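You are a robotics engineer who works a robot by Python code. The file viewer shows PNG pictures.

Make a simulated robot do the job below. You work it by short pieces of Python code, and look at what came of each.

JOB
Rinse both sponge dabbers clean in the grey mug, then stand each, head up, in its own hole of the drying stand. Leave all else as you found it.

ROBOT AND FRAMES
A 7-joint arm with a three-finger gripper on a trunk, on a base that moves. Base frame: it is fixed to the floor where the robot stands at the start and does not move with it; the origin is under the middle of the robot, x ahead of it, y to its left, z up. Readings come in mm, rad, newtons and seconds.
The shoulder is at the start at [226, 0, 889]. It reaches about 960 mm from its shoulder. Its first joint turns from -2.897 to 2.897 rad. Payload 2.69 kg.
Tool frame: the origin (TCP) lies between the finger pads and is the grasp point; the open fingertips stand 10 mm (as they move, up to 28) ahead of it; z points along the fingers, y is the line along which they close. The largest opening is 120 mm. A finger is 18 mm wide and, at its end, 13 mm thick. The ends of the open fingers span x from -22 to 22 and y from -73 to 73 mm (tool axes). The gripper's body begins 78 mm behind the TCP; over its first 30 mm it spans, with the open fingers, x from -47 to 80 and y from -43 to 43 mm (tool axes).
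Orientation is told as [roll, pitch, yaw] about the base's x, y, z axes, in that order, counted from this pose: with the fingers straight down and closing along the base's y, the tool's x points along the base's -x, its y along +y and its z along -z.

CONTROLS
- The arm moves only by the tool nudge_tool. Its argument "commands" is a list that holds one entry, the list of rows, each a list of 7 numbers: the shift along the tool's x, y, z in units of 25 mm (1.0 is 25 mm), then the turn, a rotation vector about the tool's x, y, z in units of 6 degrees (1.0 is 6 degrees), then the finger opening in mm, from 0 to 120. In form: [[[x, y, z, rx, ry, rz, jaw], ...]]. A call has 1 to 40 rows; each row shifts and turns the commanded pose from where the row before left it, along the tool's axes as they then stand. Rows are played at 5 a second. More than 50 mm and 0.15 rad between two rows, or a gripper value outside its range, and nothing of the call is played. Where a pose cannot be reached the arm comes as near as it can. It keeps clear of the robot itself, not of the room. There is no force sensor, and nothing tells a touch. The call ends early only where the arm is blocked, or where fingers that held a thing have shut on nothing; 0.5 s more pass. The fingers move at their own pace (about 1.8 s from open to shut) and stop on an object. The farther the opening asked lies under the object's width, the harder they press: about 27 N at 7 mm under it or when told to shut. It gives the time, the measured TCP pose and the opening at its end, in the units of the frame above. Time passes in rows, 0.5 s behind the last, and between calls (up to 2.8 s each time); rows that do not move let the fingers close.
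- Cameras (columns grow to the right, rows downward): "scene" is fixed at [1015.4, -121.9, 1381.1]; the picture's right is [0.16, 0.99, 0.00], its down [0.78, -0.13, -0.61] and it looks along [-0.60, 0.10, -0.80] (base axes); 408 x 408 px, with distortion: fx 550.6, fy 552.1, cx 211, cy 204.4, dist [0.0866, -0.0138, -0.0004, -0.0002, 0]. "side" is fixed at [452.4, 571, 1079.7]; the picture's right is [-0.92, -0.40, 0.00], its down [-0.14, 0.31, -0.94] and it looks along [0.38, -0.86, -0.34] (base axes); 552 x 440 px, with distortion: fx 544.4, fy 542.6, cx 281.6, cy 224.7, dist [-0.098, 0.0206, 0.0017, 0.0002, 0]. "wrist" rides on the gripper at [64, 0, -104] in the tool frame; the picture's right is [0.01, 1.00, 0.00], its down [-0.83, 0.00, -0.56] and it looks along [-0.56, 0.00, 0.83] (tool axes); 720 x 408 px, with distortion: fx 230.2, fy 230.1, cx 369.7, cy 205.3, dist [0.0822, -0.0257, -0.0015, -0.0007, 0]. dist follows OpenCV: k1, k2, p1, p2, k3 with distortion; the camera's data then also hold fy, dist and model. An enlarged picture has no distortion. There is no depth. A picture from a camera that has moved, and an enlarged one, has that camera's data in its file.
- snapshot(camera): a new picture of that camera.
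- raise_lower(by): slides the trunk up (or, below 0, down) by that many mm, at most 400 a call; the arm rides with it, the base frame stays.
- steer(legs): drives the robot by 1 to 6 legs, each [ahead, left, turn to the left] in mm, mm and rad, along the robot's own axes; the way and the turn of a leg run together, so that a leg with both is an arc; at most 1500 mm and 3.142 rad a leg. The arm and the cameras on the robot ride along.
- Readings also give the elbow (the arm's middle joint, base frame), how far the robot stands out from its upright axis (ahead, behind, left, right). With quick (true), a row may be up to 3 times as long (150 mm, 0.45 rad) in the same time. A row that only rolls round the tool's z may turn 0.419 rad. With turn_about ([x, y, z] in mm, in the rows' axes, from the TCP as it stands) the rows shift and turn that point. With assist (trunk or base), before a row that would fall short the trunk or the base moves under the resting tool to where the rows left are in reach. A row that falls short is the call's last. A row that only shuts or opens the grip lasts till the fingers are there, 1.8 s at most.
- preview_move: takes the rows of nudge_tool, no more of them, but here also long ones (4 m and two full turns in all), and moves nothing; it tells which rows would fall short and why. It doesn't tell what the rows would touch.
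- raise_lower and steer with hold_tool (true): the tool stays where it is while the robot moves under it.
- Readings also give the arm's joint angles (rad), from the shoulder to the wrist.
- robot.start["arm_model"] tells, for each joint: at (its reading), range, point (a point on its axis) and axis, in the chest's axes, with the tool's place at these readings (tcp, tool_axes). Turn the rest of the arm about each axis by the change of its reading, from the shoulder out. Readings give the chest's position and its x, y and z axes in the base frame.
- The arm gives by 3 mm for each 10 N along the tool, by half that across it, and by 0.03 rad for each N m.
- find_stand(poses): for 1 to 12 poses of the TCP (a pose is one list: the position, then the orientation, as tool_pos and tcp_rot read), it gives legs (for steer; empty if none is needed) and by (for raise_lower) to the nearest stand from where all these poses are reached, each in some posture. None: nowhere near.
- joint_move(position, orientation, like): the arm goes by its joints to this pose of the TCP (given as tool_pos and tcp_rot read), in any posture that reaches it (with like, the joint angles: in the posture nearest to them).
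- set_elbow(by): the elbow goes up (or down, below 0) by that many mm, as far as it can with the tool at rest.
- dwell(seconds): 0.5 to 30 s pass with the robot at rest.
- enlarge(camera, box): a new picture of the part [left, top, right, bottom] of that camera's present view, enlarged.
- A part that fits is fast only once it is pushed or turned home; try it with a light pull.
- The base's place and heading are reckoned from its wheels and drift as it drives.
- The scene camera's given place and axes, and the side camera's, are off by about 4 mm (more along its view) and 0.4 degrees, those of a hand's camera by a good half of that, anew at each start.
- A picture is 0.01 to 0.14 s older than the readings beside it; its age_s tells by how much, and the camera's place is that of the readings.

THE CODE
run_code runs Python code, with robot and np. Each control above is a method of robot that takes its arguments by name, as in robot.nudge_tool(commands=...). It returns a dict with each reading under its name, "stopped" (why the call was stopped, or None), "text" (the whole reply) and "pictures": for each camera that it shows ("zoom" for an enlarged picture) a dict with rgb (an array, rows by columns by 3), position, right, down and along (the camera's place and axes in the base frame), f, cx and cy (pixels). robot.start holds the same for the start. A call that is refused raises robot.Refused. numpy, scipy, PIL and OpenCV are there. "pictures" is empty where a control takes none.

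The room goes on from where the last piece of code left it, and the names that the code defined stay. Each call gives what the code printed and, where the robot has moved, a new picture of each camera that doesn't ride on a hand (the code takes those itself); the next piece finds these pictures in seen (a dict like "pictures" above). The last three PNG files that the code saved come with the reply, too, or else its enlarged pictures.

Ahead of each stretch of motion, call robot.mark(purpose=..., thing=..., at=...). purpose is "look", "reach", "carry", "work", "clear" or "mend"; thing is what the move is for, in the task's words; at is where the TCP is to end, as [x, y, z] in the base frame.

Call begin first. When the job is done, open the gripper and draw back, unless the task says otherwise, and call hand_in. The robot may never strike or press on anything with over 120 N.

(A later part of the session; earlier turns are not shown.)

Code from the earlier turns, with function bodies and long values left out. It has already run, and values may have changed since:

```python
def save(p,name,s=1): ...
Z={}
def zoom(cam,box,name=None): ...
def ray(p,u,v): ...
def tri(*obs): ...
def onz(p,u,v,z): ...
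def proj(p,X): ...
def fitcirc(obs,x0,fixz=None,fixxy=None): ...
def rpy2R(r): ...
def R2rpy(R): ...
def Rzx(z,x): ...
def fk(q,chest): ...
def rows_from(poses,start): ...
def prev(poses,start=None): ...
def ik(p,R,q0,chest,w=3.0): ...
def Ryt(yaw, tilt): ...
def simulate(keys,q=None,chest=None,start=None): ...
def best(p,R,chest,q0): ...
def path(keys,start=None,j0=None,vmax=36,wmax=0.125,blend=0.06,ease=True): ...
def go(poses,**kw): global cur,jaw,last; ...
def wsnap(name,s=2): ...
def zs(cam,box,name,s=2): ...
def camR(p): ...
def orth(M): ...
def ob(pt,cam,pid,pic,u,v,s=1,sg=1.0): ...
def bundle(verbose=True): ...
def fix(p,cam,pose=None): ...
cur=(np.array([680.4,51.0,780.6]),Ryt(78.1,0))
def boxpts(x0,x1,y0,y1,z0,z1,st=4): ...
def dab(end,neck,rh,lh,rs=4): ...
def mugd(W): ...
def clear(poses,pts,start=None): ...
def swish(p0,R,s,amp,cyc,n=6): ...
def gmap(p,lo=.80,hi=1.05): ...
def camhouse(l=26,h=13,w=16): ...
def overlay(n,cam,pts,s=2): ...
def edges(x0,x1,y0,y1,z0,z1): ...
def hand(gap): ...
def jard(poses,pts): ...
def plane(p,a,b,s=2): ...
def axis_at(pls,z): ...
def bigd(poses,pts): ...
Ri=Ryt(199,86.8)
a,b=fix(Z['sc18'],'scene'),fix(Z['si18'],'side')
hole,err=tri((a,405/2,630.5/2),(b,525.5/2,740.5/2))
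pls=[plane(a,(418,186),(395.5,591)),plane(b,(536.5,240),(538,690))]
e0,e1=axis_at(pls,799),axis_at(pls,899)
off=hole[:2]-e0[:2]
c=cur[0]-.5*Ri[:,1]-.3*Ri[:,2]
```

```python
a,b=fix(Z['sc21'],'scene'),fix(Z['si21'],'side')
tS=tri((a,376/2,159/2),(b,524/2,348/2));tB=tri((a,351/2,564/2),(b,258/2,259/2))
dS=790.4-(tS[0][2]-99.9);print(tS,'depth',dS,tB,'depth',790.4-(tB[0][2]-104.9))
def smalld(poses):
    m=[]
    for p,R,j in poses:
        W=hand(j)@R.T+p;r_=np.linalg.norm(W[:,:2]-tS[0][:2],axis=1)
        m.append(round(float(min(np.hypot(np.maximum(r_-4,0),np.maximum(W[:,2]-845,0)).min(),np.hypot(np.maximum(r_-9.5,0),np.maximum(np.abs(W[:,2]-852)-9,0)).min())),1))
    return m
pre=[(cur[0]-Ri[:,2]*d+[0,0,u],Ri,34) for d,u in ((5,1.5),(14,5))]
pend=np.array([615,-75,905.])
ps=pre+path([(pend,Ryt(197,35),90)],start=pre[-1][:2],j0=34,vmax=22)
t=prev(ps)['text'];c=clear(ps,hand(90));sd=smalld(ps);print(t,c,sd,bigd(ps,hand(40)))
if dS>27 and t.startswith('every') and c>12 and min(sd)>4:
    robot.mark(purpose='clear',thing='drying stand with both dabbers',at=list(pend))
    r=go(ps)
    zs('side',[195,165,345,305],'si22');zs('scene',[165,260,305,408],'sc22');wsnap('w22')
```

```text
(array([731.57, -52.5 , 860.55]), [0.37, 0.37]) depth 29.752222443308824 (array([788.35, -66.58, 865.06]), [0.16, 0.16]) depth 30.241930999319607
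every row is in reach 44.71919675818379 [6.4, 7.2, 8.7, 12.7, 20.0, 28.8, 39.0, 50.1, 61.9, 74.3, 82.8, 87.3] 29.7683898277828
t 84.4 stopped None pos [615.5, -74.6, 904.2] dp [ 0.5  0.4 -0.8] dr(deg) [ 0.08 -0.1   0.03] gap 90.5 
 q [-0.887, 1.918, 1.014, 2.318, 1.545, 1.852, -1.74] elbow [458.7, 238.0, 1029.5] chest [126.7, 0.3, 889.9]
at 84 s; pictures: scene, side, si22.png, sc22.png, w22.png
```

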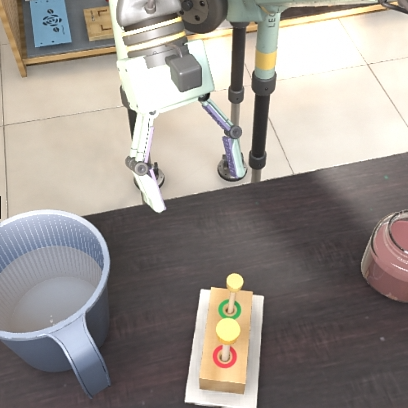

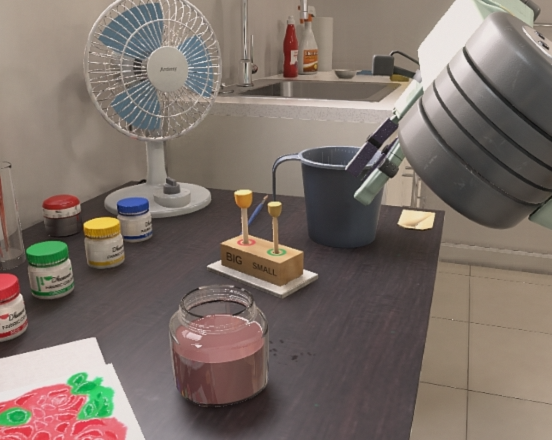

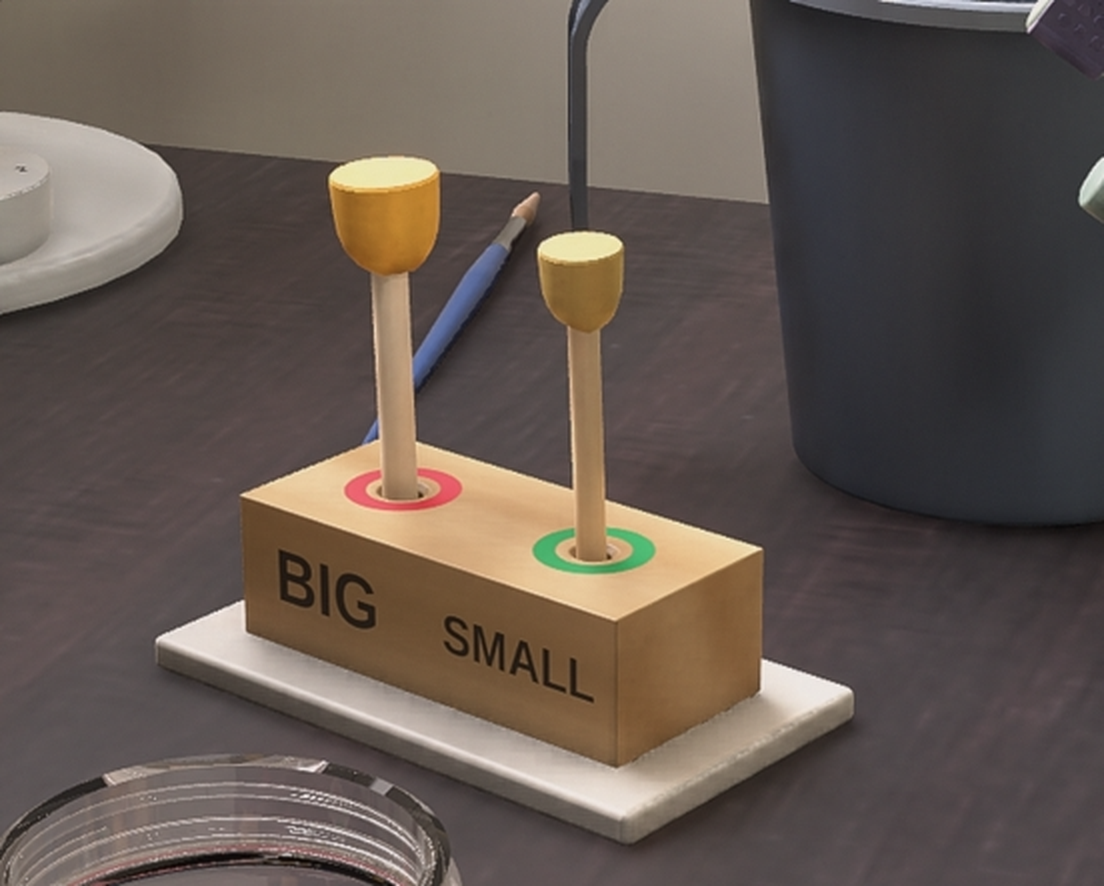

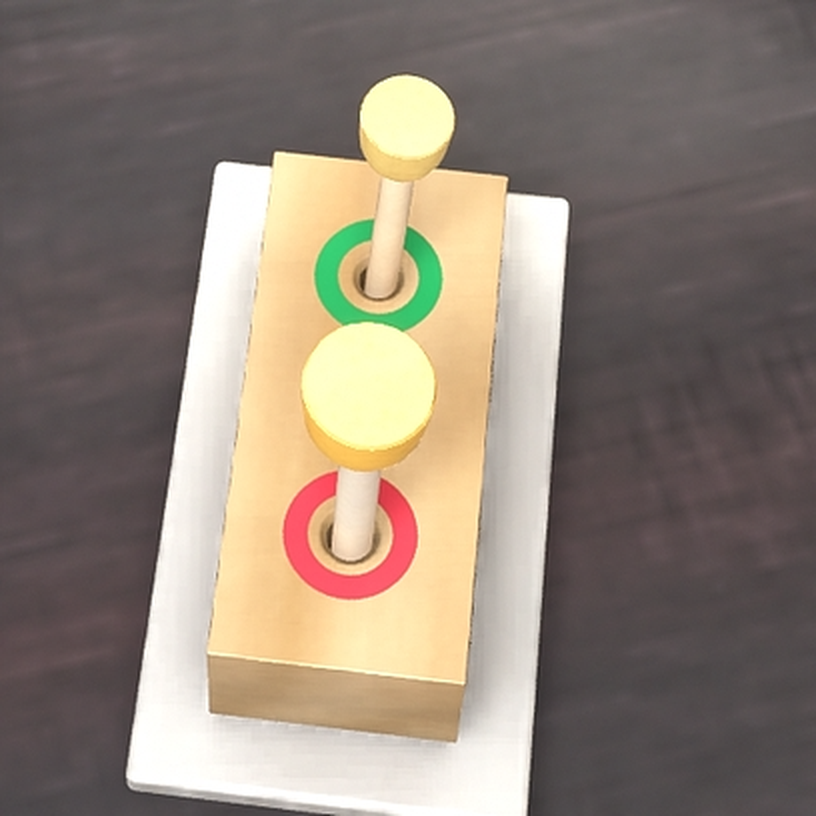

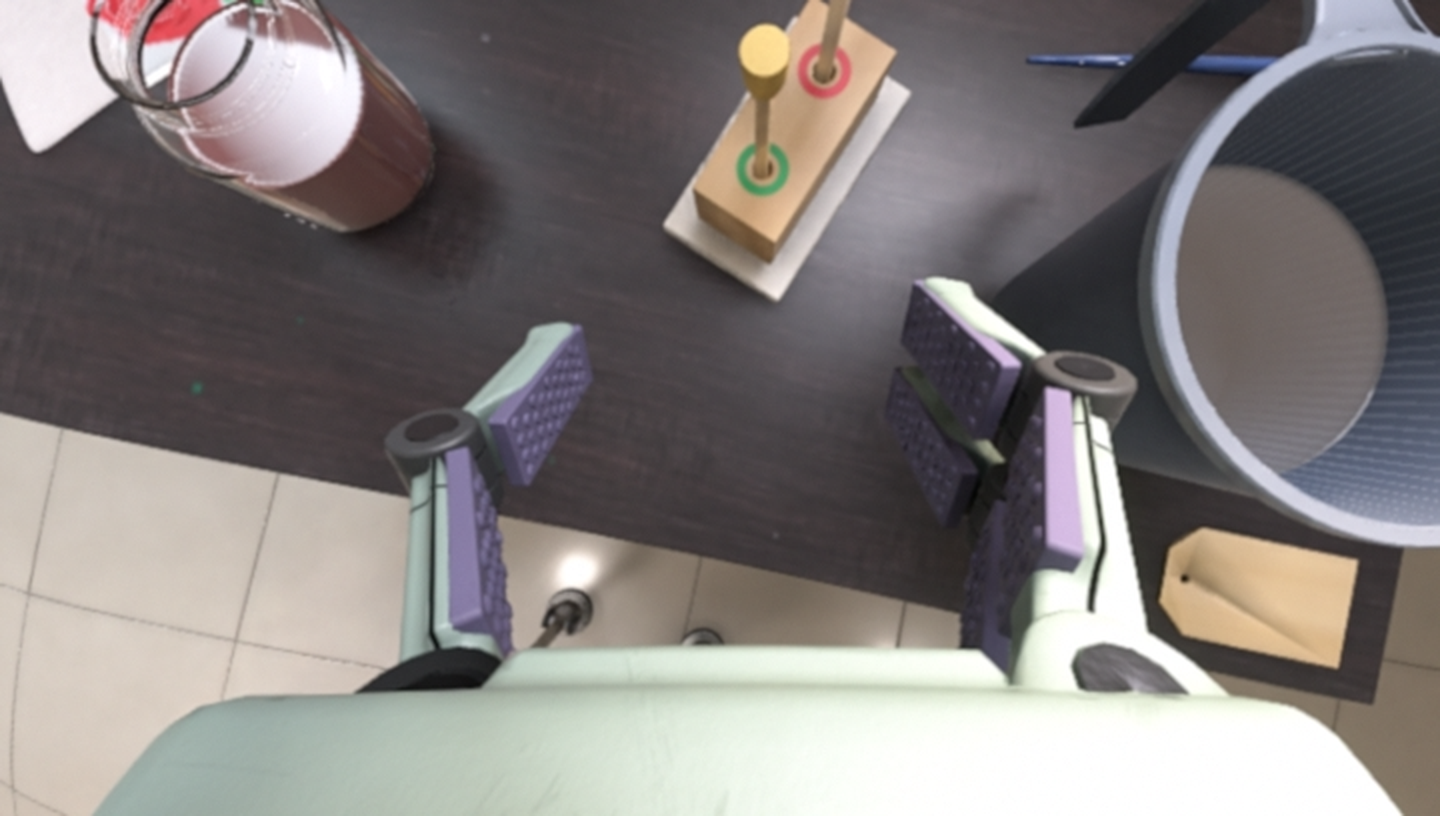

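Request:
hand_in()

```text
Handed in.
```

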